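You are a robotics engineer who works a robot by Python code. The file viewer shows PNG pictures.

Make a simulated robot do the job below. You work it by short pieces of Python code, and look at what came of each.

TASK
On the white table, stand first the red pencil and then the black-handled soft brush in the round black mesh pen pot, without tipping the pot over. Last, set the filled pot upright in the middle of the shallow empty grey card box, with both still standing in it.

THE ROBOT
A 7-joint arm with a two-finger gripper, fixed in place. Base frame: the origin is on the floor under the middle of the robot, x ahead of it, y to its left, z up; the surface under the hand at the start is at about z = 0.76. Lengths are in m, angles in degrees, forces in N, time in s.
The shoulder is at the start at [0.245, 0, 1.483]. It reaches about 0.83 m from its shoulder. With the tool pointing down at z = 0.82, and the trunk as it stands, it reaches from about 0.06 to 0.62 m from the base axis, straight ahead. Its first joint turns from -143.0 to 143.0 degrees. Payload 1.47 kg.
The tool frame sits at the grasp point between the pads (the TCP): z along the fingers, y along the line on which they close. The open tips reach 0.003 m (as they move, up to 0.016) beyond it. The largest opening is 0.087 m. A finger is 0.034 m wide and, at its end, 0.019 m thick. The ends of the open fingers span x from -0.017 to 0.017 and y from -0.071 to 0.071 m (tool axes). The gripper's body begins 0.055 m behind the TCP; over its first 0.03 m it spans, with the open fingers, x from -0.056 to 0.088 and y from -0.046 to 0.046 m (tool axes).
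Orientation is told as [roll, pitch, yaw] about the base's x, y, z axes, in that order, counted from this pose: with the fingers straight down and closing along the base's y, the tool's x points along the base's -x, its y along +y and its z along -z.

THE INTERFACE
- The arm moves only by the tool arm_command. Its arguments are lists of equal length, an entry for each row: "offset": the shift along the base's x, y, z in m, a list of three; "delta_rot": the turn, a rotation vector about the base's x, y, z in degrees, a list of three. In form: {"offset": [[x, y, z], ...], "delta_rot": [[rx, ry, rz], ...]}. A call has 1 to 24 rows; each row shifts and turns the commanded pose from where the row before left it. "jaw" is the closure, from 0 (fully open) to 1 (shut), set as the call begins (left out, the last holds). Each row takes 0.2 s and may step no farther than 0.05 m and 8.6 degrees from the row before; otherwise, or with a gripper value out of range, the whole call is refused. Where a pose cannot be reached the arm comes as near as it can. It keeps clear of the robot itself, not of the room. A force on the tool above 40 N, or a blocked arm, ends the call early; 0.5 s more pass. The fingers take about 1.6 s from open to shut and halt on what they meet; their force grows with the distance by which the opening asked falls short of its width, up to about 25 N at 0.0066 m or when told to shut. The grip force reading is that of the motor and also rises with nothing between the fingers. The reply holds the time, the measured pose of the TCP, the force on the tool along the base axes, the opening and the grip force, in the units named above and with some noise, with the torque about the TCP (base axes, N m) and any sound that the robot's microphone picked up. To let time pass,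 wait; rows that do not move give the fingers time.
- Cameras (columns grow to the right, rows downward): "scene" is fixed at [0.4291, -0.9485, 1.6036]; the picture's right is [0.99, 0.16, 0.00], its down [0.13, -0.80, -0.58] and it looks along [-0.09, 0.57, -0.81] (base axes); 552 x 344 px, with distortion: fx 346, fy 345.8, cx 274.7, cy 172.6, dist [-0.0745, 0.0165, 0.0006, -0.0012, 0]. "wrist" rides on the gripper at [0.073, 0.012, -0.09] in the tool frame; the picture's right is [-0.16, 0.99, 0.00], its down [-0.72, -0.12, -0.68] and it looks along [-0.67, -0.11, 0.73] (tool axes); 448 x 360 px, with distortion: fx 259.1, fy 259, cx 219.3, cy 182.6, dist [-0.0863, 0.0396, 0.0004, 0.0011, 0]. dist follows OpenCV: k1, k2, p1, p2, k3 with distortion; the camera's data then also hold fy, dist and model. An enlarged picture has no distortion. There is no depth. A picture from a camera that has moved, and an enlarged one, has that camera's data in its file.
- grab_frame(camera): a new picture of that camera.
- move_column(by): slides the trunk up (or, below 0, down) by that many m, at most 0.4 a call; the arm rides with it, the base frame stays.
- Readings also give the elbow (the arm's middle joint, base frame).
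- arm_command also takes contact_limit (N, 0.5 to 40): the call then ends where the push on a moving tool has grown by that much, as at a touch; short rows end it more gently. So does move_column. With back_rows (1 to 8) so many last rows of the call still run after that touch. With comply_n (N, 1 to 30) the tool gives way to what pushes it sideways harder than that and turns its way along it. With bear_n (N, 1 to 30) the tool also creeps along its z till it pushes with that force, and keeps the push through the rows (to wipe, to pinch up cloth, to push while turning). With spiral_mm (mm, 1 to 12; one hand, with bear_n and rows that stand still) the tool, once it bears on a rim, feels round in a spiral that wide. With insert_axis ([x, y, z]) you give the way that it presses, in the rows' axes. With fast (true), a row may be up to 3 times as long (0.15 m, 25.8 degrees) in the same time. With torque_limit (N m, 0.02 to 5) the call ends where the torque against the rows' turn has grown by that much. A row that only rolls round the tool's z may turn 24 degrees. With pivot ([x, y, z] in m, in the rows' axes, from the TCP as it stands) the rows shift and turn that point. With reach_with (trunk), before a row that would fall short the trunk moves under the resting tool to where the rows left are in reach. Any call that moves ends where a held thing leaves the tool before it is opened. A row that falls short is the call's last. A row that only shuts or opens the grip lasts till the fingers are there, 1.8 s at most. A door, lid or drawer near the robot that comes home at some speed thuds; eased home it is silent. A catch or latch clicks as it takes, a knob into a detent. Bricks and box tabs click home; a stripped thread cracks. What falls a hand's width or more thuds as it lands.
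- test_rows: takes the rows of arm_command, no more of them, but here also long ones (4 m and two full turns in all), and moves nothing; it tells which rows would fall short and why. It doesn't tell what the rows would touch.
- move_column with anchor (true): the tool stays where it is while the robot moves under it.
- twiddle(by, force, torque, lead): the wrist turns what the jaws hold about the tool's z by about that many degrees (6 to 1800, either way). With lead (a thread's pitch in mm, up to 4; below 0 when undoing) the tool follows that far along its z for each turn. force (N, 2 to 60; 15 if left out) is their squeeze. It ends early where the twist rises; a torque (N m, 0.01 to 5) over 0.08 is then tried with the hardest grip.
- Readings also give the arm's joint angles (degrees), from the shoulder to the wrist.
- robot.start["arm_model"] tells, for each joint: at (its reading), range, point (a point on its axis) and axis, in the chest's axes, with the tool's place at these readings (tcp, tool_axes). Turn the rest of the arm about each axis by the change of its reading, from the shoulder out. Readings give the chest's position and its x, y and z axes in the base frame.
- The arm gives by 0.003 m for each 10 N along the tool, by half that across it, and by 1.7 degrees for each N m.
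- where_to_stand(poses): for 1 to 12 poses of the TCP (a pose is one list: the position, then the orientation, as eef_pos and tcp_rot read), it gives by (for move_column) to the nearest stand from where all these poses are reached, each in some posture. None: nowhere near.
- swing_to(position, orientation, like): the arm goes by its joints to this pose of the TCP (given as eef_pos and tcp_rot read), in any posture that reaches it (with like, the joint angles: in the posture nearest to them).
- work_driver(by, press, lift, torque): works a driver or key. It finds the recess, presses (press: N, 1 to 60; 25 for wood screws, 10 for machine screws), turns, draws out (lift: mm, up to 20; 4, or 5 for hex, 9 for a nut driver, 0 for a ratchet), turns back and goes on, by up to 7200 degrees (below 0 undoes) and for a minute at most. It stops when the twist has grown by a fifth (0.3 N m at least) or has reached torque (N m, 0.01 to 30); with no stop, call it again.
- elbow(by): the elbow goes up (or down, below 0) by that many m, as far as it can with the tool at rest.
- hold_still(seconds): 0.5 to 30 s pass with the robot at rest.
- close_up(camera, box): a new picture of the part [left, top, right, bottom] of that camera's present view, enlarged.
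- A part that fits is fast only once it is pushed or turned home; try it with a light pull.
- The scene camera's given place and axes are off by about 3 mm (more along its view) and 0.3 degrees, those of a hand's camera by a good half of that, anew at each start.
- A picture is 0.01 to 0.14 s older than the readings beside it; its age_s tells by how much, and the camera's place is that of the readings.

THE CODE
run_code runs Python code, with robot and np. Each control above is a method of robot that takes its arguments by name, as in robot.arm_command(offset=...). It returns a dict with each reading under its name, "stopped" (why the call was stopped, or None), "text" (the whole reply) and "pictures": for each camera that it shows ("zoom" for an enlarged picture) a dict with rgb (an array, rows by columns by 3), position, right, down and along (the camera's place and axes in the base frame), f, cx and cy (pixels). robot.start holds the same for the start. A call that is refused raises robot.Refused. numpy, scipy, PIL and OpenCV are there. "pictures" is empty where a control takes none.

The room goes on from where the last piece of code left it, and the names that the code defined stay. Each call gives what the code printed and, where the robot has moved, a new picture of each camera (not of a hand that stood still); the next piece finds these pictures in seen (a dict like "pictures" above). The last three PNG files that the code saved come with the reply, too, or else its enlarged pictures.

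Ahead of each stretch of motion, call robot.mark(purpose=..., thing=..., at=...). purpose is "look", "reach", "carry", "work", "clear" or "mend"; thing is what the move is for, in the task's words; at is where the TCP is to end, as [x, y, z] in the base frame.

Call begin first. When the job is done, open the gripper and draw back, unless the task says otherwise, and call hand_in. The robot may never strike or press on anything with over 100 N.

Request:
begin()

```text
The code runs in /workdir/runs/start0.
time_s: 0.0
eef_pos: [0.094, -0.3965, 1.0819]
tcp_rot: [0.1, 0.0, 0.0]
ft_force: [-0.4, 0.0, -0.2]
moment: [0.0, -0.02, 0.01]
finger_gap: 0.0865
grip_force: 0.1
joint angles: [67.6, 16.4, 35.2, 13.2, 44.3, -39.3, -107.7]
elbow: [0.1402, -0.2431, 1.2675]
trunk travel left (down, up): [-0.773, 0.467]
chest position: [-0.0015, 0.0001, 1.3974]
chest axes: [[1.0, -0.0002, 0.0], [0.0002, 1.0, 0.0], [0.0, 0.0, 1.0]]
at 0 s; pictures: scene, wrist
```

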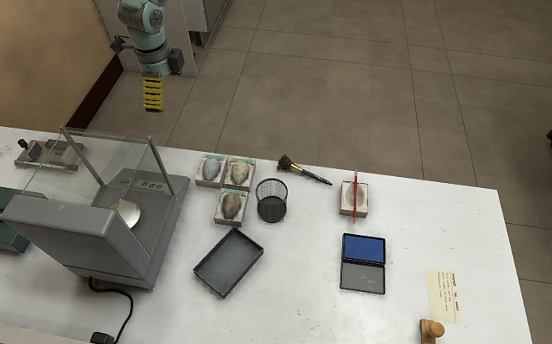

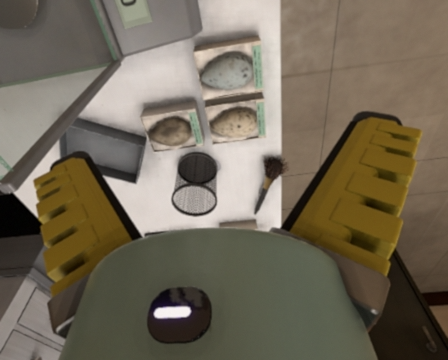

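```python
import json
from PIL import Image
print(robot.start.keys())
print({k:v for k,v in robot.start.items() if k not in('pictures',)})
for c,p in robot.start['pictures'].items():
    print(c,{k:(v if k!='rgb' else v.shape) for k,v in p.items()})
z1=robot.close_up(camera='scene',box=[240,140,390,240])
print({k:(v if k!='rgb' else v.shape) for k,v in z1['pictures']['zoom'].items()})
z2=robot.close_up(camera='scene',box=[180,210,300,305])
z3=robot.close_up(camera='wrist',box=[130,120,310,250])
```

```text
dict_keys(['stopped', 'text', 'time_s', 'eef_pos', 'tcp_rot', 'ft_force', 'moment', 'finger_gap', 'grip_force', 'joint angles', 'elbow', 'trunk travel left (down, up)', 'chest position', 'chest axes', 'pictures', 'arm_model'])
{'stopped': None, 'text': 'time_s: 0.0\neef_pos: [0.094, -0.3965, 1.0819]\ntcp_rot: [0.1, 0.0, 0.0]\nft_force: [-0.4, 0.0, -0.2]\nmoment: [0.0, -0.02, 0.01]\nfinger_gap: 0.0865\ngrip_force: 0.1\njoint angles: [67.6, 16.4, 35.2, 13.2, 44.3, -39.3, -107.7]\nelbow: [0.1402, -0.2431, 1.2675]\ntrunk travel left (down, up): [-0.773, 0.467]\nchest position: [-0.0015, 0.0001, 1.3974]\nchest axes: [[1.0, -0.0002, 0.0], [0.0002, 1.0, 0.0], [0.0, 0.0, 1.0]]', 'time_s': 0.0, 'eef_pos': [0.094, -0.3965, 1.0819], 'tcp_rot': [0.1, 0.0, 0.0], 'ft_force': [-0.4, 0.0, -0.2], 'moment': [0.0, -0.02, 0.01], 'finger_gap': 0.0865, 'grip_force': 0.1, 'joint angles': [67.6, 16.4, 35.2, 13.2, 44.3, -39.3, -107.7], 'elbow': [0.1402, -0.2431, 1.2675], 'trunk travel left (down, up)': [-0.773, 0.467], 'chest position': [-0.0015, 0.0001, 1.3974], 'chest axes': [[1.0, -0.0002, 0.0], [0.0002, 1.0, 0.0], [0.0, 0.0, 1.0]], 'arm_model': {'at': [67.64, 16.36, 35.2, 13.22, 44.34, -39.34, -107.73], 'range': [[-141.0, 141.0], [-24.0, 37.0], [-36.0, 36.0], [-17.0, 37.0], [-164.0, 164.0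], [-39.0, 39.0], [-172.0, 172.0]], 'point': [[0.245, 0.0, 0.085], [0.2597, -0.0357, -0.0846], [0.2592, -0.1057, -0.1405], [0.1422, -0.2443, -0.1315], [0.1295, -0.2838, -0.1094], [0.0935, -0.3966, -0.1323], [0.0935, -0.3966, -0.1923]], 'axis': [[0.0, 0.0, -1.0], [-2.7744, -1.1415, 0.0], [-0.4984, 1.2114, -1.5114], [-2.3248, 2.1225, 2.4678], [-0.2689, -0.8408, 0.4698], [-2.8574, 0.9138, -0.0002], [0.0001, 0.0001, -1.0]], 'slides': [False, False, False, False, False, False, False], 'tcp': [0.0935, -0.3966, -0.3147], 'tool_axes': [[-1.0, 0.0001, -0.0001], [0.0001, 1.0, 0.0001], [0.0001, 0.0001, -1.0]]}}
scene {'position': array([ 0.4291, -0.9485,  1.6036]), 'right': array([0.9874, 0.1585, 0.    ]), 'down': array([ 0.1291, -0.8037, -0.5808]), 'along': array([-0.0921,  0.5735, -0.814 ]), 'f': 346.0, 'cx': 274.7, 'cy': 172.6, 'fy': 345.8, 'dist': array([-0.0745,  0.0165,  0.0006, -0.0012,  0.    ]), 'model': 'radial', 'age_s': 0.039, 'rgb': (344, 552, 3)}
wrist {'position': array([ 0.0202, -0.3857,  1.1711]), 'right': array([ 1.578e-01,  9.875e-01, -4.000e-04]), 'down': array([ 0.7227, -0.1153,  0.6815]), 'along': array([ 0.6729, -0.1078, -0.7319]), 'f': 259.1, 'cx': 219.3, 'cy': 182.6, 'fy': 259.0, 'dist': array([-0.0863,  0.0396,  0.0004,  0.0011,  0.    ]), 'model': 'radial', 'age_s': 0.05, 'rgb': (360, 448, 3)}
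{'position': array([ 0.4291, -0.9485,  1.6036]), 'right': array([0.9874, 0.1585, 0.    ]), 'down': array([ 0.1291, -0.8037, -0.5808]), 'along': array([-0.0921,  0.5735, -0.814 ]), 'f': 1185.1, 'cx': 135.7, 'cy': 112.9, 'age_s': 0.039, 'rgb': (347, 552, 3)}
at 0 s; pictures: 002_zoom.png, 003_zoom.png, 004_zoom.png
```

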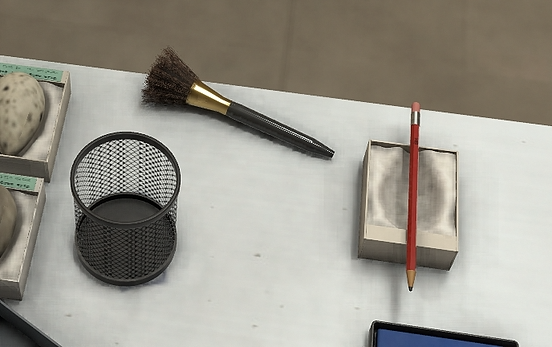

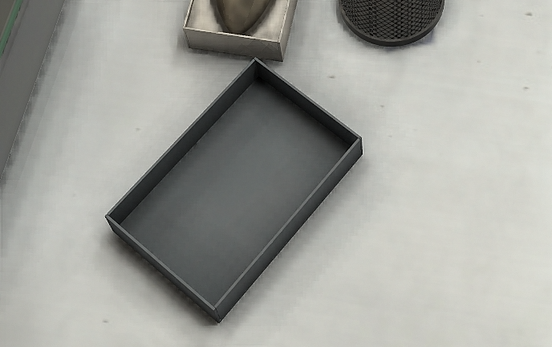

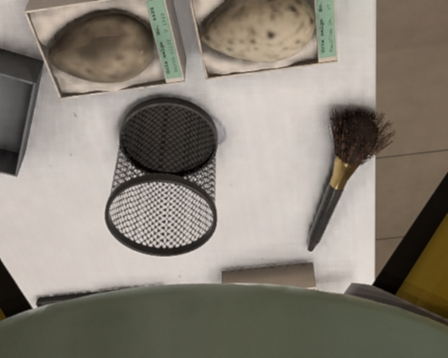

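```python
import cv2
def ray(p,u,v):
    if 'dist' in p and p.get('dist') is not None:
        K=np.array([[p['f'],0,p['cx']],[0,p.get('fy',p['f']),p['cy']],[0,0,1]])
        x,y=cv2.undistortPoints(np.array([[[u,v]]],float),K,np.array(p['dist']))[0,0]
    else:
        x=(u-p['cx'])/p['f'];y=(v-p['cy'])/p['f']
    d=x*np.array(p['right'])+y*np.array(p['down'])+np.array(p['along'])
    return np.array(p['position']),d/np.linalg.norm(d)
def onz(p,u,v,z):
    o,d=ray(p,u,v);return o+d*(z-o[2])/d[2]
def proj(p,X):
    X=np.atleast_2d(X)-np.array(p['position'])
    c=np.stack([X@p['right'],X@p['down'],X@p['along']],1)
    if 'dist' in p and p.get('dist') is not None:
        K=np.array([[p['f'],0,p['cx']],[0,p.get('fy',p['f']),p['cy']],[0,0,1]])
        return cv2.projectPoints(c,np.zeros(3),np.zeros(3),K,np.array(p['dist']))[0][:,0]
    return np.stack([c[:,0]/c[:,2]*p['f']+p['cx'],c[:,1]/c[:,2]*p['f']+p['cy']],1)
def tri(*obs):
    A=np.zeros((3,3));b=np.zeros(3);rs=[]
    for p,u,v in obs:
        o,d=ray(p,u,v);M=np.eye(3)-np.outer(d,d);A+=M;b+=M@o;rs.append((o,M))
    X=np.linalg.solve(A,b)
    return X,[float(np.linalg.norm(M@(X-o))) for o,M in rs]
def zoom(cam,box):
    return robot.close_up(camera=cam,box=list(box))['pictures']['zoom']
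def save(p,name,s=2):
    im=Image.fromarray(p['rgb'] if isinstance(p,dict) else p); im=im.resize((im.width*s,im.height*s),Image.BICUBIC); im.save(name)
np.set_printoptions(precision=4,suppress=True)
Z1=z1['pictures']['zoom'];Z2=z2['pictures']['zoom'];Z3=z3['pictures']['zoom']
Za=zoom('scene',[310,165,402,228])
Zb=zoom('scene',[250,140,342,198])
Zc=zoom('scene',[226,170,318,228])
save(Za,'a.png');save(Zb,'b.png');save(Zc,'c.png')
```

```text
at 0 s; pictures: a.png, b.png, c.png
```

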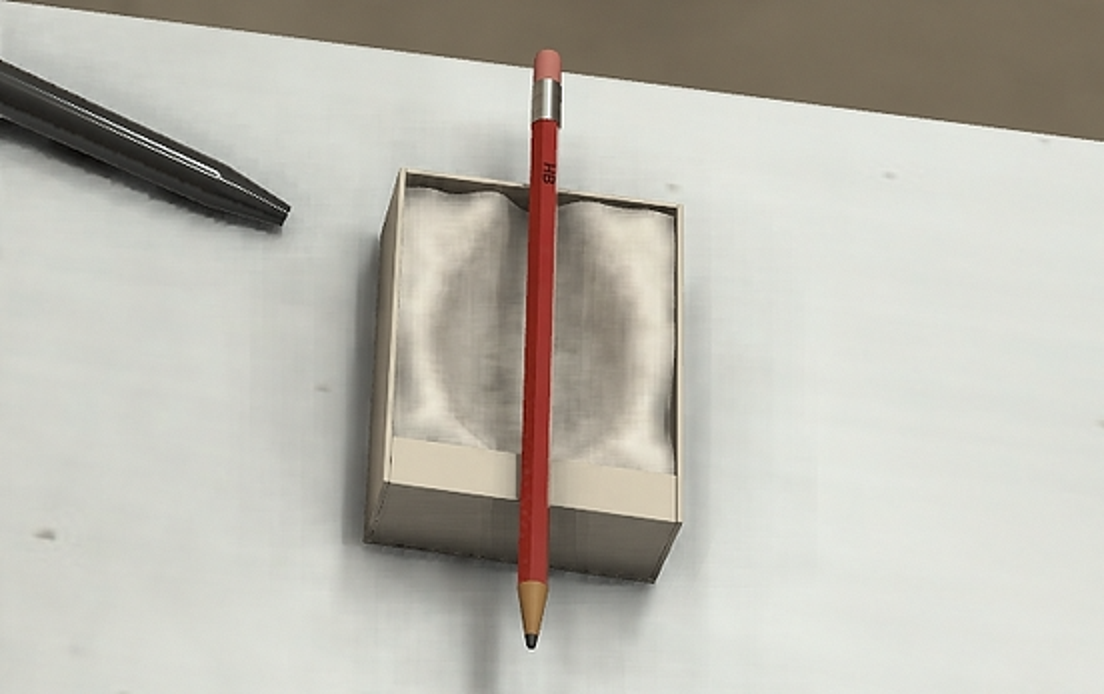

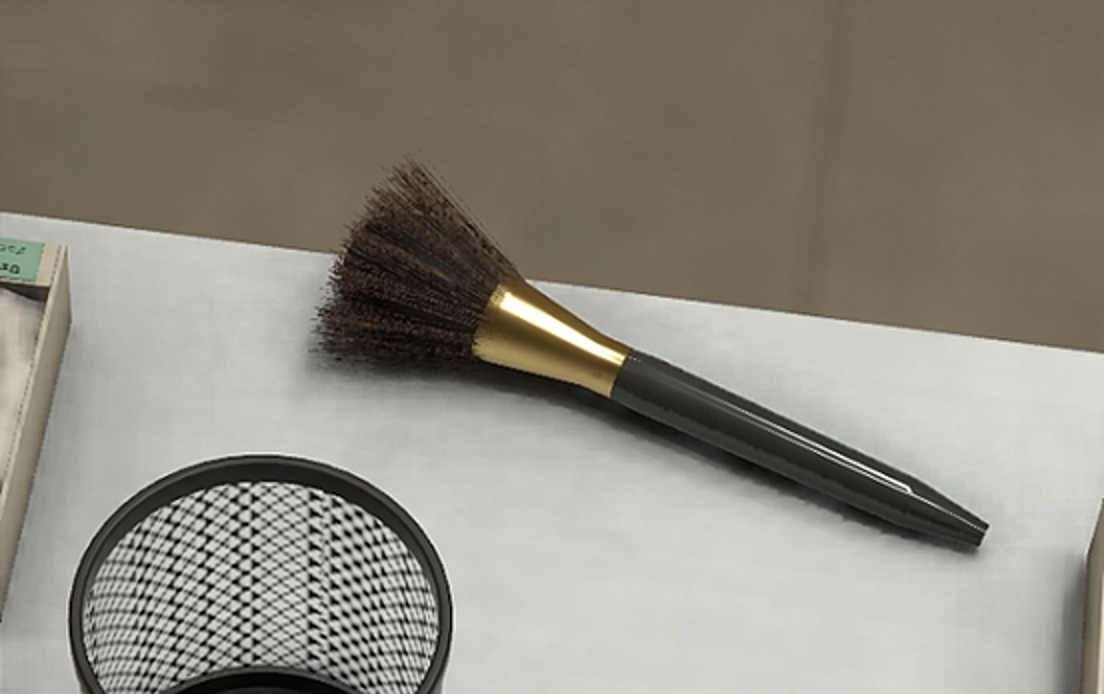

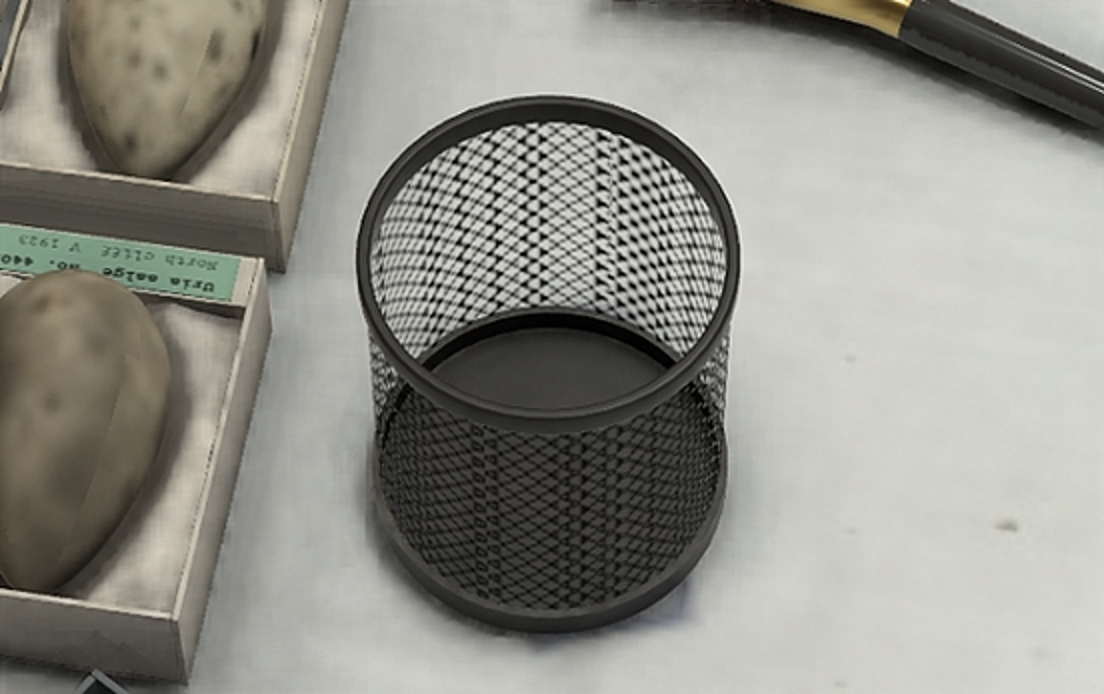

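```python
Wa=zoom('wrist',[160,140,240,225])
Wb=zoom('wrist',[215,145,305,235])
Wc=zoom('wrist',[50,90,210,200])
save(Wa,'a.png');save(Wb,'b.png');save(Wc,'c.png')
print(Wa['rgb'].shape,Wb['rgb'].shape,Wc['rgb'].shape)
```

```text
(358, 448, 3) (358, 448, 3) (358, 448, 3)
at 0 s; pictures: a.png, b.png, c.png
```

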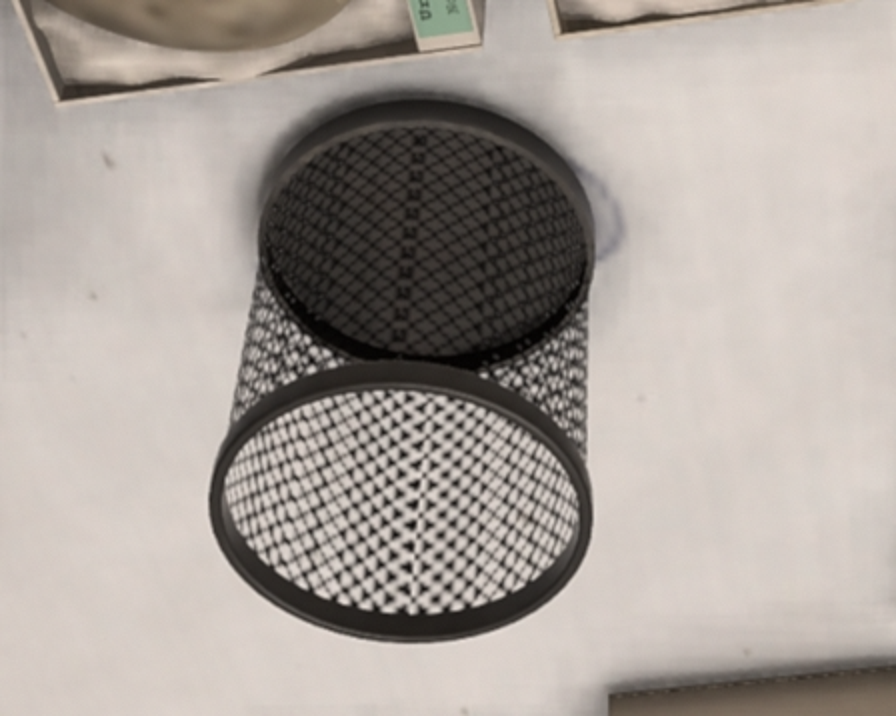

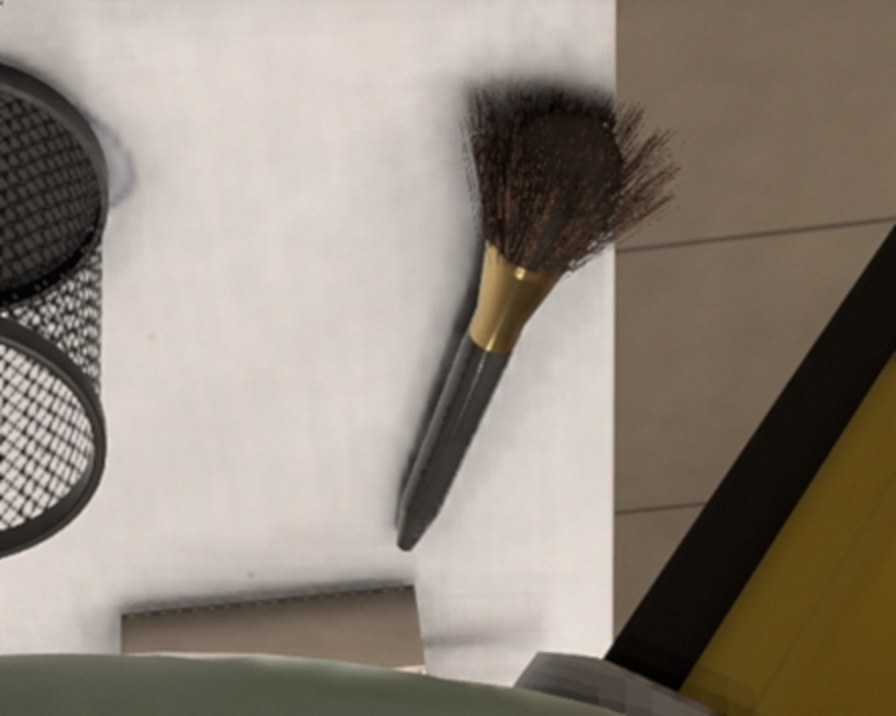

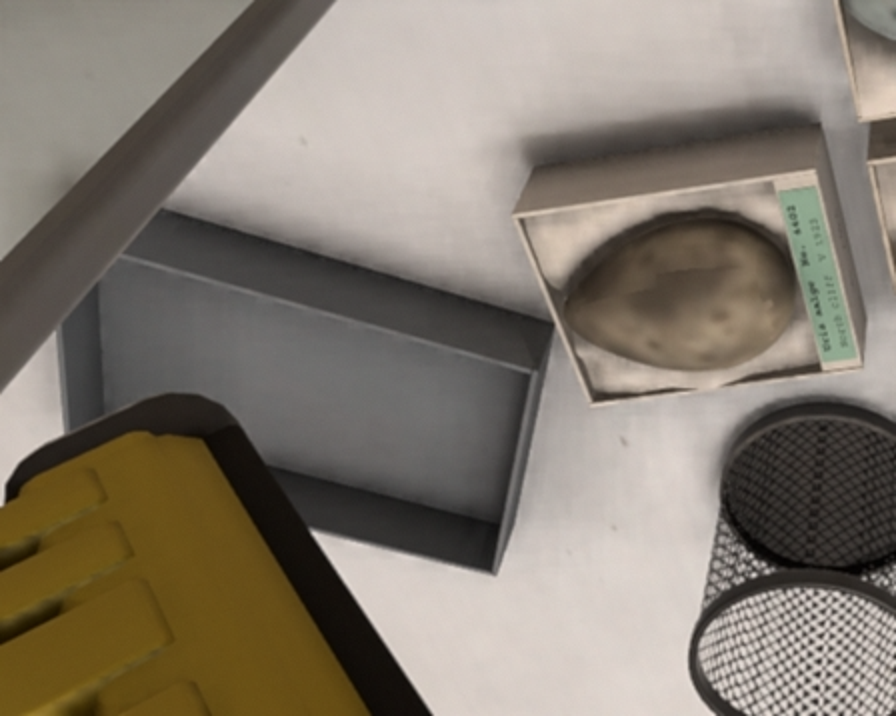

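```python
def h(p,u,v,s=2): return (p,(u+.5)/s-.5,(v+.5)/s-.5)
print('brush end',tri(h(Zb,984,536),h(Wb,404,546)))
print('ferrule/handle',tri(h(Zb,619,373),h(Wb,490,342)))
print('ferrule/bristle',tri(h(Zb,497,318),h(Wb,524,260)))
print('pencil box bottom corner near',tri(h(Za,364,541),h(Wb,122,615)))
print('egg box top corner',tri(h(Zc,177,619),h(Wc,592,404)), tri(h(Zc,262,260),h(Wc,862,368)))
print('grey top corners',tri((Z2,255,59),h(Wc,535,372)),tri((Z2,361,138),h(Wc,496,573)),tri((Z2,106,216),h(Wc,120,256)))
print('speck',tri(h(Zc,1007,526),h(Wa,465,711)))
from scipy.optimize import least_squares
def circfit(obs,x0,zfix=None):
    def res(x):
        r=[]
        for p,u,v in obs:
            P=onz(p,u,v,x[2] if zfix is None else zfix); r.append(np.hypot(P[0]-x[0],P[1]-x[1])-x[3])
        return r
    s=least_squares(res,x0);return s.x,np.abs(s.fun).max()
rim=[h(Zc,*a) for a in[(357,255),(548,96),(741,255),(548,421),(410,145),(690,148)]]+[h(Wa,*a) for a in[(209,500),(593,515),(410,643),(405,380)]]
print('rim',circfit(rim,[.35,-.42,.85,.04]))
bot=[h(Zc,*a) for a in[(373,480),(548,633),(727,475),(430,595),(670,590)]]+[h(Wa,*a) for a in[(258,235),(595,245),(425,99),(320,128),(540,140)]]
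print('bot',circfit(bot,[.35,-.42,.76,.04]))
```

```text
brush end (array([ 0.5061, -0.3767,  0.7677]), [0.0004907459981032256, 0.0004907459981032015])
ferrule/handle (array([ 0.4133, -0.3488,  0.7772]), [0.00016986491303571467, 0.00016986491303583437])
ferrule/bristle (array([ 0.3815, -0.3394,  0.7808]), [0.000148189074504243, 0.00014818907450420238])
pencil box bottom corner near (array([ 0.5321, -0.4681,  0.7623]), [0.0002471606473582124, 0.00024716064735836777])
egg box top corner (array([ 0.2745, -0.5472,  0.7924]), [0.000523904779093032, 0.000523904779093105]) (array([ 0.2739, -0.4542,  0.7939]), [1.0877213231981293e-05, 1.087721323210476e-05])
grey top corners (array([ 0.2598, -0.5623,  0.7909]), [0.0008372227085756205, 0.0008372227085757097]) (array([ 0.3461, -0.6098,  0.7894]), [0.000343047086365917, 0.00034304708636598226]) (array([ 0.1937, -0.6846,  0.7844]), [0.010540336981708587, 0.010540336981708623])
speck (array([ 0.4556, -0.501 ,  0.8167]), [0.008452952610258312, 0.008452952610258226])
rim (array([ 0.3464, -0.4825,  0.8584,  0.0409]), np.float64(0.0007600489773436567))
bot (array([ 0.3464, -0.4835,  0.7649,  0.041 ]), np.float64(0.0008204467676957983))
at 0 s; pictures: none, as the robot has not moved
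```

```python
S0=robot.start['pictures']['scene'];W0=robot.start['pictures']['wrist']
T=0.762
print('pencil box bottom', onz(*h(Za,364,541),T), onz(*h(Za,655,583),T))
for z in (0.79,0.793,0.796):
    print(z,'top',[onz(*h(Za,*a),z) for a in[(386,481),(682,522),(684,205),(401,169)]])
for z in (0.7965,0.80):
    print('pencil',onz(*h(Za,548,52),z),onz(*h(Za,531,648),z), onz(*h(Za,545,121),z),onz(*h(Za,533,581),z))
print('width',onz(*h(Za,526,350),.797),onz(*h(Za,553,350),.797))
g=[onz(Z2,*a,0.790) for a in[(255,59),(361,138),(216,310),(106,216)]]
print('grey',g,np.mean(g,0),[np.linalg.norm(g[i]-g[i-1]) for i in range(4)])
print('grey bottom', onz(Z2,219,323,T))
print('brush tip',onz(*h(Zb,340,255),.787), onz(*h(Zb,410,155),.787),onz(*h(Zb,315,360),.787))
print('handle w',onz(*h(Zb,628,350),.777),onz(*h(Zb,610,396),.777), onz(*h(Zb,770,412),.773),onz(*h(Zb,748,459),.773))
print('ferrule w',onz(*h(Zb,525,281),.781),onz(*h(Zb,474,355),.781))
print('table edge',onz(*h(Zb,0,212),T),onz(*h(Zb,1100,353),T),onz(S0,497,190,T))
print('ink pad',[onz(S0,*a,0.775) for a in[(343,233),(385,238),(385,294),(340,288)]])
Zd=zoom('scene',[0,100,230,300]);save(Zd,'a.png')
Ze=zoom('scene',[90,0,230,125]);save(Ze,'b.png')
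save(W0,'c.png')
```

```text
pencil box bottom [ 0.5323 -0.4676  0.762 ] [ 0.6052 -0.468   0.762 ]
0.79 top [array([ 0.5334, -0.4659,  0.79  ]), array([ 0.6058, -0.4659,  0.79  ]), array([ 0.606 , -0.3712,  0.79  ]), array([ 0.5328, -0.3715,  0.79  ])]
0.793 top [array([ 0.533 , -0.4677,  0.793 ]), array([ 0.6051, -0.4677,  0.793 ]), array([ 0.6054, -0.3733,  0.793 ]), array([ 0.5324, -0.3736,  0.793 ])]
0.796 top [array([ 0.5326, -0.4695,  0.796 ]), array([ 0.6045, -0.4695,  0.796 ]), array([ 0.6047, -0.3754,  0.796 ]), array([ 0.5321, -0.3757,  0.796 ])]
pencil [ 0.5688 -0.3321  0.7965] [ 0.5689 -0.51    0.7965] [ 0.5686 -0.3548  0.7965] [ 0.5689 -0.4918  0.7965]
pencil [ 0.5682 -0.3348  0.8   ] [ 0.5683 -0.5119  0.8   ] [ 0.568  -0.3574  0.8   ] [ 0.5683 -0.4938  0.8   ]
width [ 0.5654 -0.4267  0.797 ] [ 0.5721 -0.4256  0.797 ]
grey [array([ 0.259 , -0.5625,  0.79  ]), array([ 0.3459, -0.6103,  0.79  ]), array([ 0.2747, -0.7407,  0.79  ]), array([ 0.1866, -0.6923,  0.79  ])] [ 0.2666 -0.6514  0.79  ] [np.float64(0.1486069644699336), np.float64(0.09917443512025315), np.float64(0.1485675628437007), np.float64(0.10054789495714073)]
grey bottom [ 0.2734 -0.7414  0.762 ]
brush tip [ 0.3408 -0.3307  0.787 ] [ 0.3534 -0.2963  0.787 ] [ 0.3397 -0.3636  0.787 ]
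handle w [ 0.4148 -0.3411  0.777 ] [ 0.412  -0.3557  0.777 ] [ 0.4514 -0.3514  0.773 ] [ 0.4474 -0.3663  0.773 ]
ferrule w [ 0.387  -0.3269  0.781 ] [ 0.3775 -0.3516  0.781 ]
table edge [ 0.249  -0.3119  0.762 ] [ 0.5323 -0.3121  0.762 ] [ 0.9975 -0.3131  0.762 ]
ink pad [array([ 0.5436, -0.5289,  0.775 ]), array([ 0.6539, -0.5266,  0.775 ]), array([ 0.6517, -0.6742,  0.775 ]), array([ 0.544 , -0.6755,  0.775 ])]
at 0 s; pictures: a.png, b.png, c.png
```

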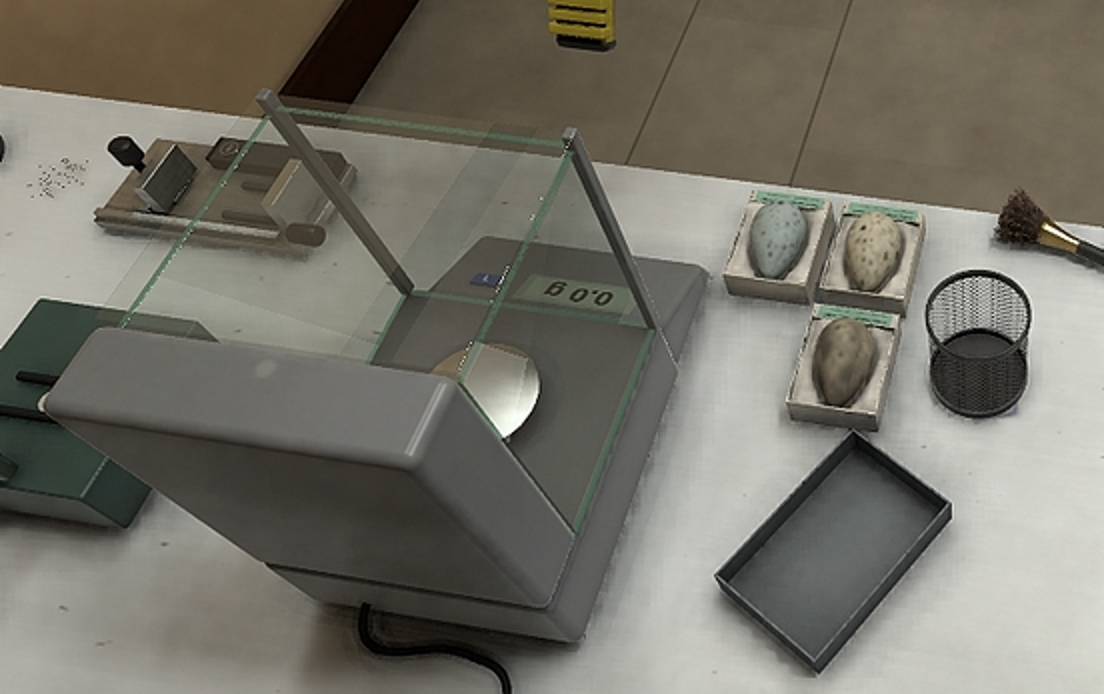

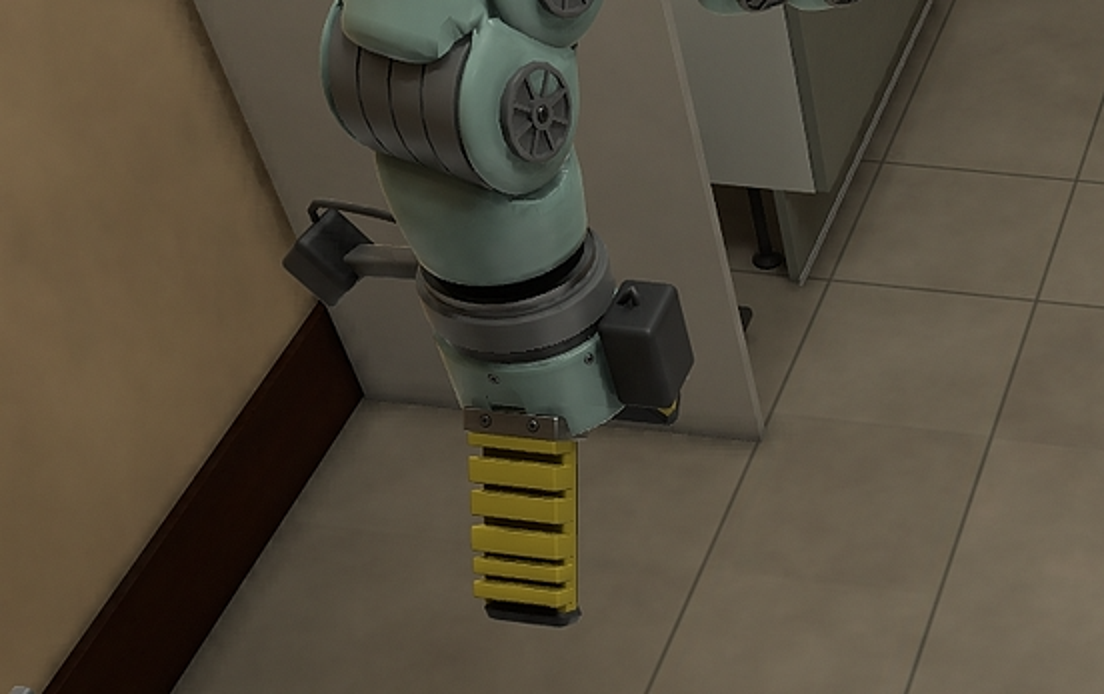

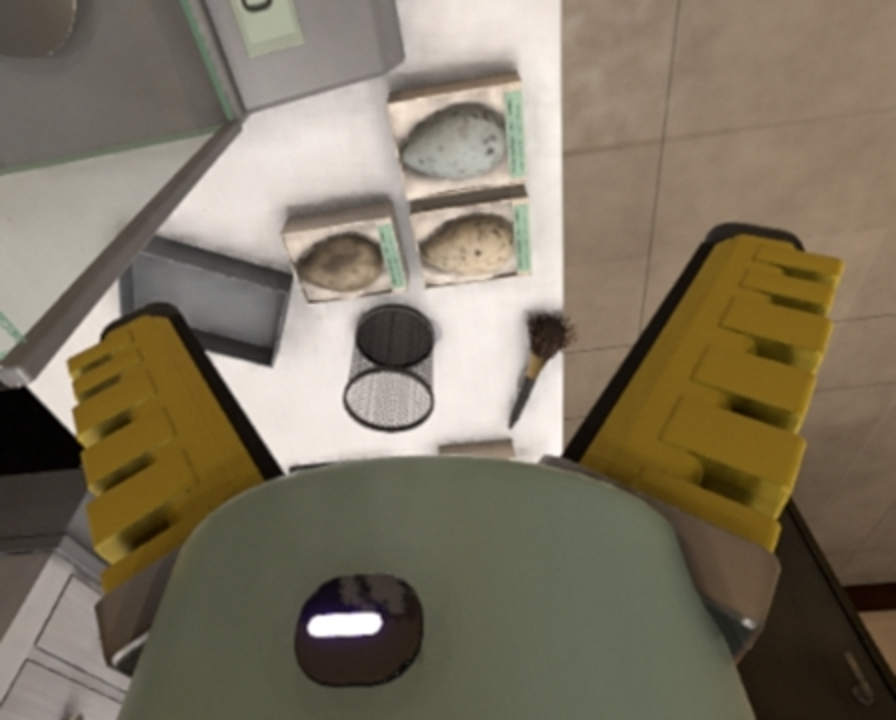

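```python
from scipy.spatial.transform import Rotation as Rot
R0=np.diag([-1.,1,-1])
def Rof(rpy): return Rot.from_euler('xyz',rpy,degrees=True).as_matrix()@R0
def rpyof(R): return Rot.from_matrix(R@R0.T).as_euler('xyz',degrees=True)
def wts(poses):
    try:
        r=robot.where_to_stand(poses=[[float(a) for a in p] for p in poses]);return r['text']
    except robot.Refused as e: return 'REF '+str(e)
for yaw in (90,60,30,0):
    for t in (0,20,35,50,65,80):
        print('box outer',yaw,t,wts([[0.267,-0.651,0.845,0,t,yaw]]).replace('\n',' | '))
for t in (0,15,30): print('box pinch',t,wts([[0.267,-0.612,0.86,-t,0,0]]).replace('\n',' | '))
```

```text
box outer 90 0 by: None
box outer 90 20 by: None
box outer 90 35 by: None
box outer 90 50 by: -0.4
box outer 90 65 by: -0.4
box outer 90 80 by: -0.4
box outer 60 0 by: None
box outer 60 20 by: None
box outer 60 35 by: None
box outer 60 50 by: None
box outer 60 65 by: -0.5
box outer 60 80 by: -0.5
box outer 30 0 by: None
box outer 30 20 by: None
box outer 30 35 by: None
box outer 30 50 by: None
box outer 30 65 by: None
box outer 30 80 by: None
box outer 0 0 by: None
box outer 0 20 by: None
box outer 0 35 by: None
box outer 0 50 by: None
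box outer 0 65 by: None
box outer 0 80 by: None
box pinch 0 by: None
box pinch 15 by: None
box pinch 30 by: -0.3
at 0 s; pictures: scene, wrist
```

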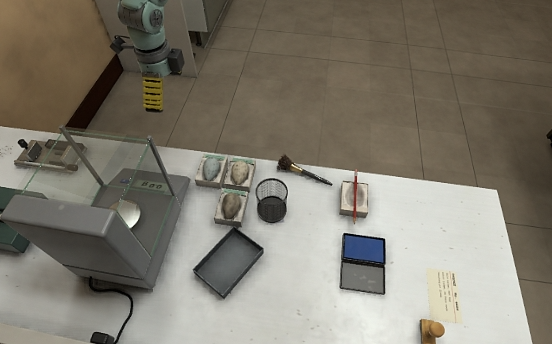

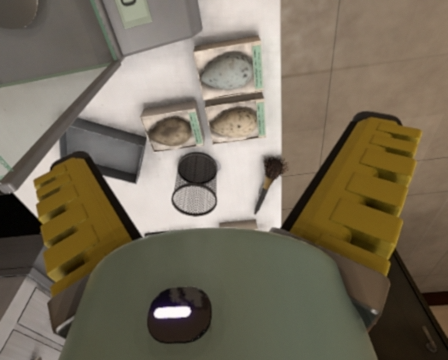

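```python
PP=[0.569,-0.352,0.802,0,-30,-90]
PL=[0.33,-0.505,0.91,0,35,55]
PLh=[0.335,-0.50,1.03,0,45,55]
BP=[0.40,-0.345,0.785,0,-25,-17]
BL=[0.346,-0.485,0.885,0,42,85]
BLh=[0.346,-0.485,1.0,0,50,85]
GP=[0.346,-0.483,0.84,0,55,80]
GL=[0.267,-0.651,0.843,0,55,80]
GLh=[0.267,-0.651,0.90,0,55,80]
for n,p in zip('PP PL PLh BP BL BLh GP GL GLh'.split(),[PP,PL,PLh,BP,BL,BLh,GP,GL,GLh]): print(n,wts([p]))
print(wts([PP,PL,PLh,BP,BL,BLh]));print(wts([PP,PL,PLh,BP,BL,BLh,GP,GL,GLh]))
for yaw in (70,75,80,85,90,100):
    print(yaw,[ (t,wts([[0.267,-0.651,0.843,0,t,yaw],[0.267,-0.651,0.89,0,t,yaw]])[4:]) for t in (40,45,50,55,60,70)])
state={'p':np.array(robot.start['eef_pos']),'R':Rof(robot.start['tcp_rot'])}
def mkrows(wps,p0=None,R0_=None,dmax=0.04,amax=7.5):
    p=state['p'].copy() if p0 is None else np.array(p0,float); R=state['R'].copy() if R0_ is None else R0_
    off=[];rot=[]
    for w in wps:
        q=np.array(w[0],float);Q=Rof(w[1]) if np.ndim(w[1])==1 else w[1]
        rv=Rot.from_matrix(Q@R.T).as_rotvec(degrees=True)
        n=int(max(1,np.ceil(np.linalg.norm(q-p)/dmax-1e-9),np.ceil(np.linalg.norm(rv)/amax-1e-9)))
        off+=[((q-p)/n).tolist()]*n;rot+=[(rv/n).tolist()]*n;p=q;R=Q
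    return off,rot,p,R
o,r,_,_=mkrows([([0.25,-0.36,1.10],[0,0,-30]),([0.55,-0.27,1.10],[0,-30,-90])])
print(len(o));print(robot.test_rows(offset=o,delta_rot=r))
```

```text
PP by: -0.3
PL by: -0.2
PLh by: -0.1
BP by: -0.2
BL by: -0.2
BLh by: 0.0
GP by: -0.2
GL by: -0.5
GLh by: -0.4
by: -0.2
by: -0.4
70 [(40, 'None'), (45, 'None'), (50, '-0.4'), (55, '-0.4'), (60, '-0.5'), (70, '-0.5')]
75 [(40, 'None'), (45, 'None'), (50, '-0.4'), (55, '-0.4'), (60, '-0.4'), (70, '-0.4')]
80 [(40, 'None'), (45, 'None'), (50, '-0.4'), (55, '-0.4'), (60, '-0.4'), (70, '-0.4')]
85 [(40, 'None'), (45, '-0.4'), (50, '-0.4'), (55, '-0.4'), (60, '-0.4'), (70, '-0.4')]
90 [(40, 'None'), (45, '-0.4'), (50, '-0.4'), (55, '-0.4'), (60, '-0.4'), (70, '-0.4')]
100 [(40, 'None'), (45, '-0.4'), (50, '-0.4'), (55, '-0.4'), (60, '-0.4'), (70, '-0.4')]
14
{'stopped': None, 'text': 'would fall short: row 1, 2, 3, 4, 5, 6 (row 1: joint 3, 6 at its end (1 is at the shoulder); short by 0.026 m and 5.0 degrees; another posture of the arm reaches the last pose; with reach_with the robot looks for a place from which the rows are in reach)', 'would fall short': 'row 1, 2, 3, 4, 5, 6 (row 1: joint 3, 6 at its end (1 is at the shoulder); short by 0.026 m and 5.0 degrees; another posture of the arm reaches the last pose; with reach_with the robot looks for a place from which the rows are in reach)', 'pictures': {}}
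at 0 s; pictures: scene, wrist
```

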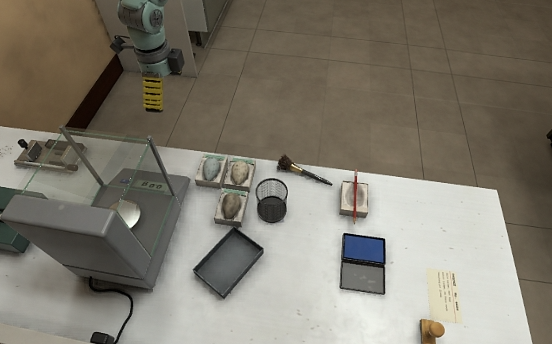

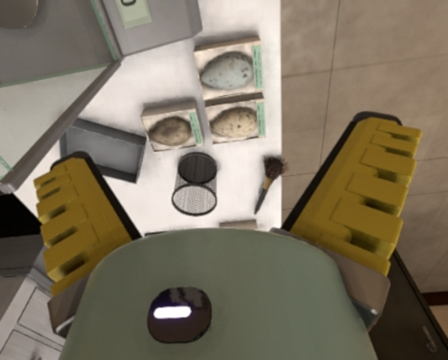

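```python
D=0.047
def rx(a,ang): return Rot.from_rotvec(np.array(a,float)*np.radians(ang)).as_matrix()
def _r(ax,a):
    c,s=np.cos(np.radians(a)),np.sin(np.radians(a))
    if ax==0: return np.array([[1,0,0],[0,c,-s],[0,s,c]])
    if ax==1: return np.array([[c,0,s],[0,1,0],[-s,0,c]])
    return np.array([[c,-s,0],[s,c,0],[0,0,1]])
def fk(q,cz,sg=(-1,-1,-1,1,0)):
    p=np.array([0.2435,0,cz]);R=_r(2,-q[0]);pts=[p.copy()]
    def step(L):
        nonlocal p
        p=p+R@np.array([0,0,-L]);pts.append(p.copy())
    for i in range(3): R=R@_r(1,-q[1]);step(D)
    for i in range(2): R=R@_r(0,sg[0]*q[2]);step(D)
    for i in range(4): R=R@_r(1,sg[1]*q[3]);step(D)
    R=R@_r(2,-q[4]);step(D)
    for i in range(3):
        R=R@_r(1,sg[2]*q[5])
        if i<2: step(D)
    R=R@_r(2,-q[6]+sg[4])
    step(0.06);step(0.06);step(0.0624)
    return p,R@R0,np.array(pts)
am=robot.start['arm_model'];q0=np.array(am['at'])
import itertools
for s in itertools.product((1,-1),repeat=3):
    p,R,pts=fk(q0,0,s+(1,0))
    print(s,p,rpyof(R))
print(am['tcp'])
print('post top',tri(h(Zd,571,133),h(W0,14,374)),'post bottom',tri(h(Zd,655,326),h(W0,238,118)))
```

```text
(1, 1, 1) [ 0.6284 -0.1718 -0.319 ] [-98.8128 -22.1297  25.7152]
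(1, 1, -1) [ 0.329   0.1788 -0.2098] [149.6861 -50.5298   9.2342]
(1, -1, 1) [ 0.4191 -0.3321 -0.1015] [  33.7134  -75.8787 -177.7439]
(1, -1, -1) [ 0.6426  0.0855 -0.111 ] [-69.9826 -45.8173 162.4743]
(-1, 1, 1) [-0.1015 -0.2172 -0.1146] [-163.9051   19.9142 -102.3064]
(-1, 1, -1) [ 0.2493 -0.1088 -0.4141] [ 77.7026  -3.1321 -80.9048]
(-1, -1, 1) [ 0.16   -0.1838  0.1029] [125.2527 -14.6234 -27.8635]
(-1, -1, -1) [ 0.0921 -0.3958 -0.3153] [-0.0057  0.0112 -0.01  ]
[0.0935, -0.3966, -0.3147]
post top (array([ 0.0982, -0.5228,  1.0683]), [0.0005212505005621288, 0.0005212505005621493]) post bottom (array([ 0.0974, -0.5236,  0.8425]), [0.0009660967765509811, 0.0009660967765511729])
at 0 s; pictures: none, as the robot has not moved
```

```python
lim=np.array(am['range'])
def ik(pose,cz,qs,wreg=None,qref=None):
    P=np.array(pose[:3]);Q=Rof(pose[3:]) if len(pose)==6 else pose[3]
    qref=np.array(qs if qref is None else qref,float)
    w=np.array([1,3,2,4,1,3,1.])*1e-5 if wreg is None else wreg
    def res(q):
        p,R,_=fk(q,cz)
        return np.concatenate([p-P,0.2*Rot.from_matrix(R@Q.T).as_rotvec(),w*(q-qref)])
    s=least_squares(res,np.clip(qs,lim[:,0]+.01,lim[:,1]-.01),bounds=(lim[:,0],lim[:,1]))
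    return s.x,np.linalg.norm(s.fun[:3]),np.degrees(np.linalg.norm(s.fun[3:6])/0.2)
wn=np.array([0.2,0.3,6,0.3,0.5,0.5,0.05])*1e-5
for by in (-0.2,-0.25,-0.3,-0.4):
    print('by',by)
    for n,p in zip('PP PL PLh BP BL BLh GP GL GLh'.split(),[PP,PL,PLh,BP,BL,BLh,GP,GL,GLh]):
        az=-np.degrees(np.arctan2(p[1],p[0]-.245))
        best=None
        for q4 in (5,-5):
            q,e,a=ik(p,1.3974+by,[az,22,0,q4,0,-20,np.clip(-az-p[5],-170,170)],wn,[az,22,0,0,0,-10,0])
            if best is None or e<best[1]-1e-4:best=(q,e,a)
        q,e,a=best
        print(n,np.round(q,0),round(e,4),round(a,1),'minz',fk(q,1.3974+by)[2][:13,2].min().round(3))
```

```text
by -0.2
PP [ 35.  13.   0.  18. -24. -31.  50.] 0.0 0.0 minz 0.959
PL [  66.   17.    0.   19.  -30.  -35. -134.] 0.0 0.0 minz 1.008
PLh [  60.   20.    0.   21.  -44.  -38. -145.] 0.0 0.0 minz 1.037
BP [ 81.   5.  -0.  27.  23. -37. -53.] 0.0 0.0 minz 0.918
BL [  70.   10.    0.   26.  -16.  -31. -162.] 0.0 0.0 minz 0.949
BLh [  67.   12.    0.   30.  -22.  -36. -168.] 0.0 0.0 minz 0.978
GP [  65.    6.    0.   23.  -30.  -22. -145.] 0.0 0.0 minz 0.918
GL [  84.   24.   -0.   -1.  -47.   -6. -125.] 0.0153 1.3 minz 0.952
GLh [  83.   24.    0.    3.  -27.  -11. -147.] 0.0 0.0 minz 1.005
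by -0.25
PP [ 34.  13.   0.  21. -25. -35.  45.] 0.0 0.0 minz 0.922
PL [  65.   19.    0.   20.  -32.  -37. -139.] 0.0 0.0 minz 0.977
PLh [  40.   23.   19.   19.  -23.  -39. -144.] 0.0001 0.0 minz 1.023
BP [ 94.   6. -31.  28. -42. -39. -86.] 0.0 0.0 minz 0.938
BL [  69.   11.    0.   27.  -17.  -35. -165.] 0.0 0.0 minz 0.919
BLh [  60.   15.   23.   30.   22.  -39. -145.] 0.0 0.0 minz 0.97
GP [  64.    7.    0.   26.  -29.  -26. -151.] 0.0 0.0 minz 0.88
GL [  83.   25.    0.    1.  -31.   -9. -142.] 0.0 0.0 minz 0.948
GLh [  83.   23.    0.    8.  -19.  -16. -157.] 0.0 0.0 minz 1.005
by -0.3
PP [ 34.  15.   0.  23. -26. -38.  41.] 0.0 0.0 minz 0.891
PL [  48.   21.   16.   18.  -14.  -39. -139.] 0.0001 0.0 minz 0.957
PLh [  41.   27.   16.   17.  -33.  -39. -151.] 0.0 0.0 minz 1.003
BP [ 89.   7. -36.  30. -57. -39. -89.] 0.0096 3.5 minz 0.91
BL [  69.   14.    0.   28.  -18.  -38. -168.] 0.0 0.0 minz 0.888
BLh [  51.   18.   33.   27.   38.  -39. -143.] 0.0 0.0 minz 0.953
GP [  64.    9.    0.   28.  -28.  -30. -157.] 0.0 0.0 minz 0.846
GL [  83.   23.    0.    7.  -19.  -15. -156.] 0.0 0.0 minz 0.948
GLh [  83.   24.    0.   10.  -16.  -19. -161.] 0.0 0.0 minz 0.972
by -0.4
PP [ -5.  19.  36.  17.  16. -39.  45.] 0.0014 0.2 minz 0.863
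PL [  41.   29.   18.   14.  -26.  -39. -150.] 0.0 0.0 minz 0.923
PLh [  52.   35.    5.   12.  -48.  -39. -153.] 0.0 0.0 minz 0.942
BP [133.  26. -36.   9.  14. -39. -40.] 0.0502 14.1 minz 0.908
BL [  44.   19.   36.   24.   39.  -39. -149.] 0.0025 0.5 minz 0.862
BLh [  27.   27.   36.   20.    8.  -39. -172.] 0.0031 0.6 minz 0.914
GP [  63.   14.    0.   30.  -31.  -36. -168.] 0.0 0.0 minz 0.788
GL [  83.   25.    0.   10.  -15.  -22. -163.] 0.0 0.0 minz 0.889
GLh [  83.   28.    0.   10.  -15.  -24. -165.] 0.0 0.0 minz 0.918
at 0 s; pictures: none, as the robot has not moved
```

```python
A1=[0.569,-0.305,1.065,0,-30,-90]
qa,e,a=ik(A1,1.3974,[35,13,0,18,-24,-31,50],wn,[35,22,0,0,0,-10,0]);print(qa,e,a)
for s in np.linspace(0,1,11):
    q=q0+(qa-q0)*s;p,R,pts=fk(q,1.3974);print(round(s,1),p,rpyof(R).round(0),pts[:,1].min().round(3))
for by in (-0.15,-0.18):
  print(by)
  for n,p in zip('PP PL PLh BP BL BLh GP'.split(),[PP,PL,PLh,BP,BL,BLh,GP]):
        az=-np.degrees(np.arctan2(p[1],p[0]-.245))
        q,e,a=ik(p,1.3974+by,[az,22,0,10,0,-20,np.clip(-az-p[5],-170,170)],wn,[az,22,0,0,0,-10,0])
        print(n,np.round(q,0),round(e,4),round(a,1),'minz',fk(q,1.3974+by)[2][:13,2].min().round(3))
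```

```text
[ 27.7554  11.3992   0.3063  24.5027 -28.3699 -38.0683  46.0075] 1.5636729959022943e-07 6.036193006387419e-05
0.0 [ 0.0921 -0.3958  1.0821] [-0.  0. -0.] -0.396
0.1 [ 0.135  -0.4126  1.0674] [ 0.  5. -7.] -0.416
0.2 [ 0.1818 -0.4258  1.0558] [ -2.   9. -14.] -0.426
0.3 [ 0.2322 -0.4341  1.0473] [ -7.  11. -22.] -0.434
0.4 [ 0.2854 -0.4364  1.0418] [-14.  10. -30.] -0.436
0.5 [ 0.3402 -0.4316  1.0392] [-19.   5. -38.] -0.432
0.6 [ 0.3946 -0.4193  1.0396] [-22.  -2. -45.] -0.419
0.7 [ 0.4466 -0.3995  1.0428] [-22. -10. -53.] -0.399
0.8 [ 0.4941 -0.3729  1.0484] [-19. -19. -63.] -0.373
0.9 [ 0.5354 -0.3408  1.056 ] [-11. -26. -75.] -0.341
1.0 [ 0.569 -0.305  1.065] [  0. -30. -90.] -0.305
-0.15
PP [ 35.  13.   0.  14. -24. -26.  56.] 0.0 0.0 minz 0.96
PL [  66.   16.    0.   17.  -29.  -31. -129.] 0.0 0.0 minz 1.04
PLh [  60.   17.    0.   21.  -42.  -36. -140.] 0.0 0.0 minz 1.064
BP [ 80.   5.  -0.  24.  22. -33. -58.] 0.0 0.0 minz 0.95
BL [  70.    9.    0.   23.  -16.  -27. -158.] 0.0 0.0 minz 0.985
BLh [  68.   10.    0.   29.  -20.  -33. -164.] 0.0 0.0 minz 1.008
GP [  65.    6.    0.   20.  -35.  -18. -136.] 0.0 0.0 minz 0.945
-0.18
PP [ 35.  13.   0.  17. -24. -29.  52.] 0.0 0.0 minz 0.96
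PL [  66.   17.    0.   18.  -30.  -33. -132.] 0.0 0.0 minz 1.02
PLh [  60.   19.    0.   21.  -43.  -37. -143.] 0.0 0.0 minz 1.047
BP [ 81.   5.  -0.  26.  23. -35. -55.] 0.0 0.0 minz 0.934
BL [  70.    9.    0.   25.  -16.  -29. -160.] 0.0 0.0 minz 0.962
BLh [  68.   11.    0.   29.  -21.  -35. -167.] 0.0 0.0 minz 0.99
GP [  65.    6.    0.   22.  -32.  -21. -142.] 0.0 0.0 minz 0.931
at 0 s; pictures: none, as the robot has not moved
```

```python
def upd(r,sync=False):
    global last
    last=r
    if sync or r.get('stopped'):
        state['p']=np.array(r['eef_pos']);state['R']=Rof(r['tcp_rot'])
    print(r['text'])
    return r
A1=[0.569,-0.302,1.055,0,-30,-90]
robot.mark(purpose='reach',thing='red pencil',at=[0.569,-0.352,0.802])
r=upd(robot.swing_to(position=A1[:3],orientation=A1[3:],like=[28,11.4,0,24,-28,-37.5,46]),True)
if not r['stopped']:
    r=upd(robot.move_column(by=-0.17),True)
```

```text
time_s: 3.8
eef_pos: [0.5693, -0.3018, 1.0554]
tcp_rot: [0.3, -30.1, -89.9]
ft_force: [0.2, -0.7, -0.1]
moment: [0.01, 0.04, 0.0]
finger_gap: 0.0865
grip_force: 0.2
joint angles: [27.4, 10.7, 0.7, 24.6, -27.3, -37.6, 47.2]
elbow: [0.4476, -0.1096, 1.1677]
trunk travel left (down, up): [-0.773, 0.467]
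chest position: [-0.0015, 0.0001, 1.3972]
chest axes: [[1.0, 0.0, -0.0001], [0.0, 1.0, 0.0], [0.0001, 0.0, 1.0]]
time_s: 6.9
eef_pos: [0.568, -0.3025, 0.8853]
tcp_rot: [0.1, -30.1, -89.8]
ft_force: [0.4, 0.4, -0.5]
moment: [-0.02, -0.04, 0.0]
finger_gap: 0.0865
grip_force: 0.1
joint angles: [27.6, 10.8, 0.4, 24.5, -27.8, -37.5, 46.9]
elbow: [0.4515, -0.11, 1.0014]
trunk travel left (down, up): [-0.603, 0.637]
chest position: [0.0003, -0.0006, 1.228]
chest axes: [[1.0, 0.0, 0.0], [0.0, 1.0, 0.0], [0.0, 0.0, 1.0]]
at 7 s; pictures: scene, wrist
```

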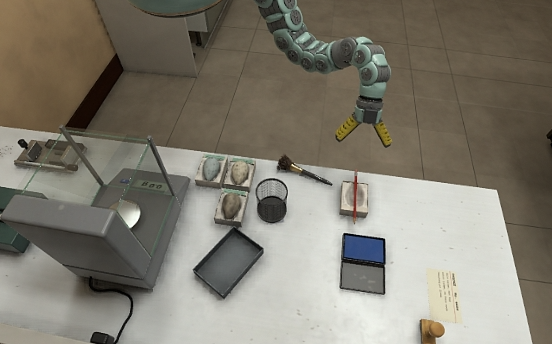

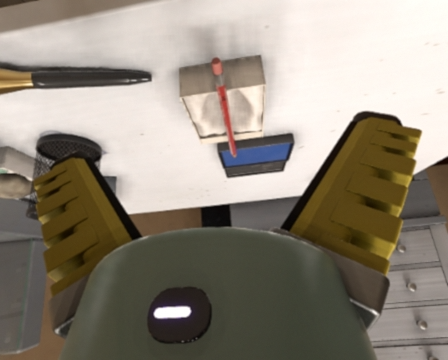

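```python
S1=seen['scene'];W1=seen['wrist']
Zg=zoom('scene',[318,92,410,155]);save(Zg,'a.png')
Wd=zoom('wrist',[160,45,300,165]);save(Wd,'b.png')
We=zoom('wrist',[0,40,170,200]);save(We,'c.png')
```

```text
at 7 s; pictures: a.png, b.png, c.png
```

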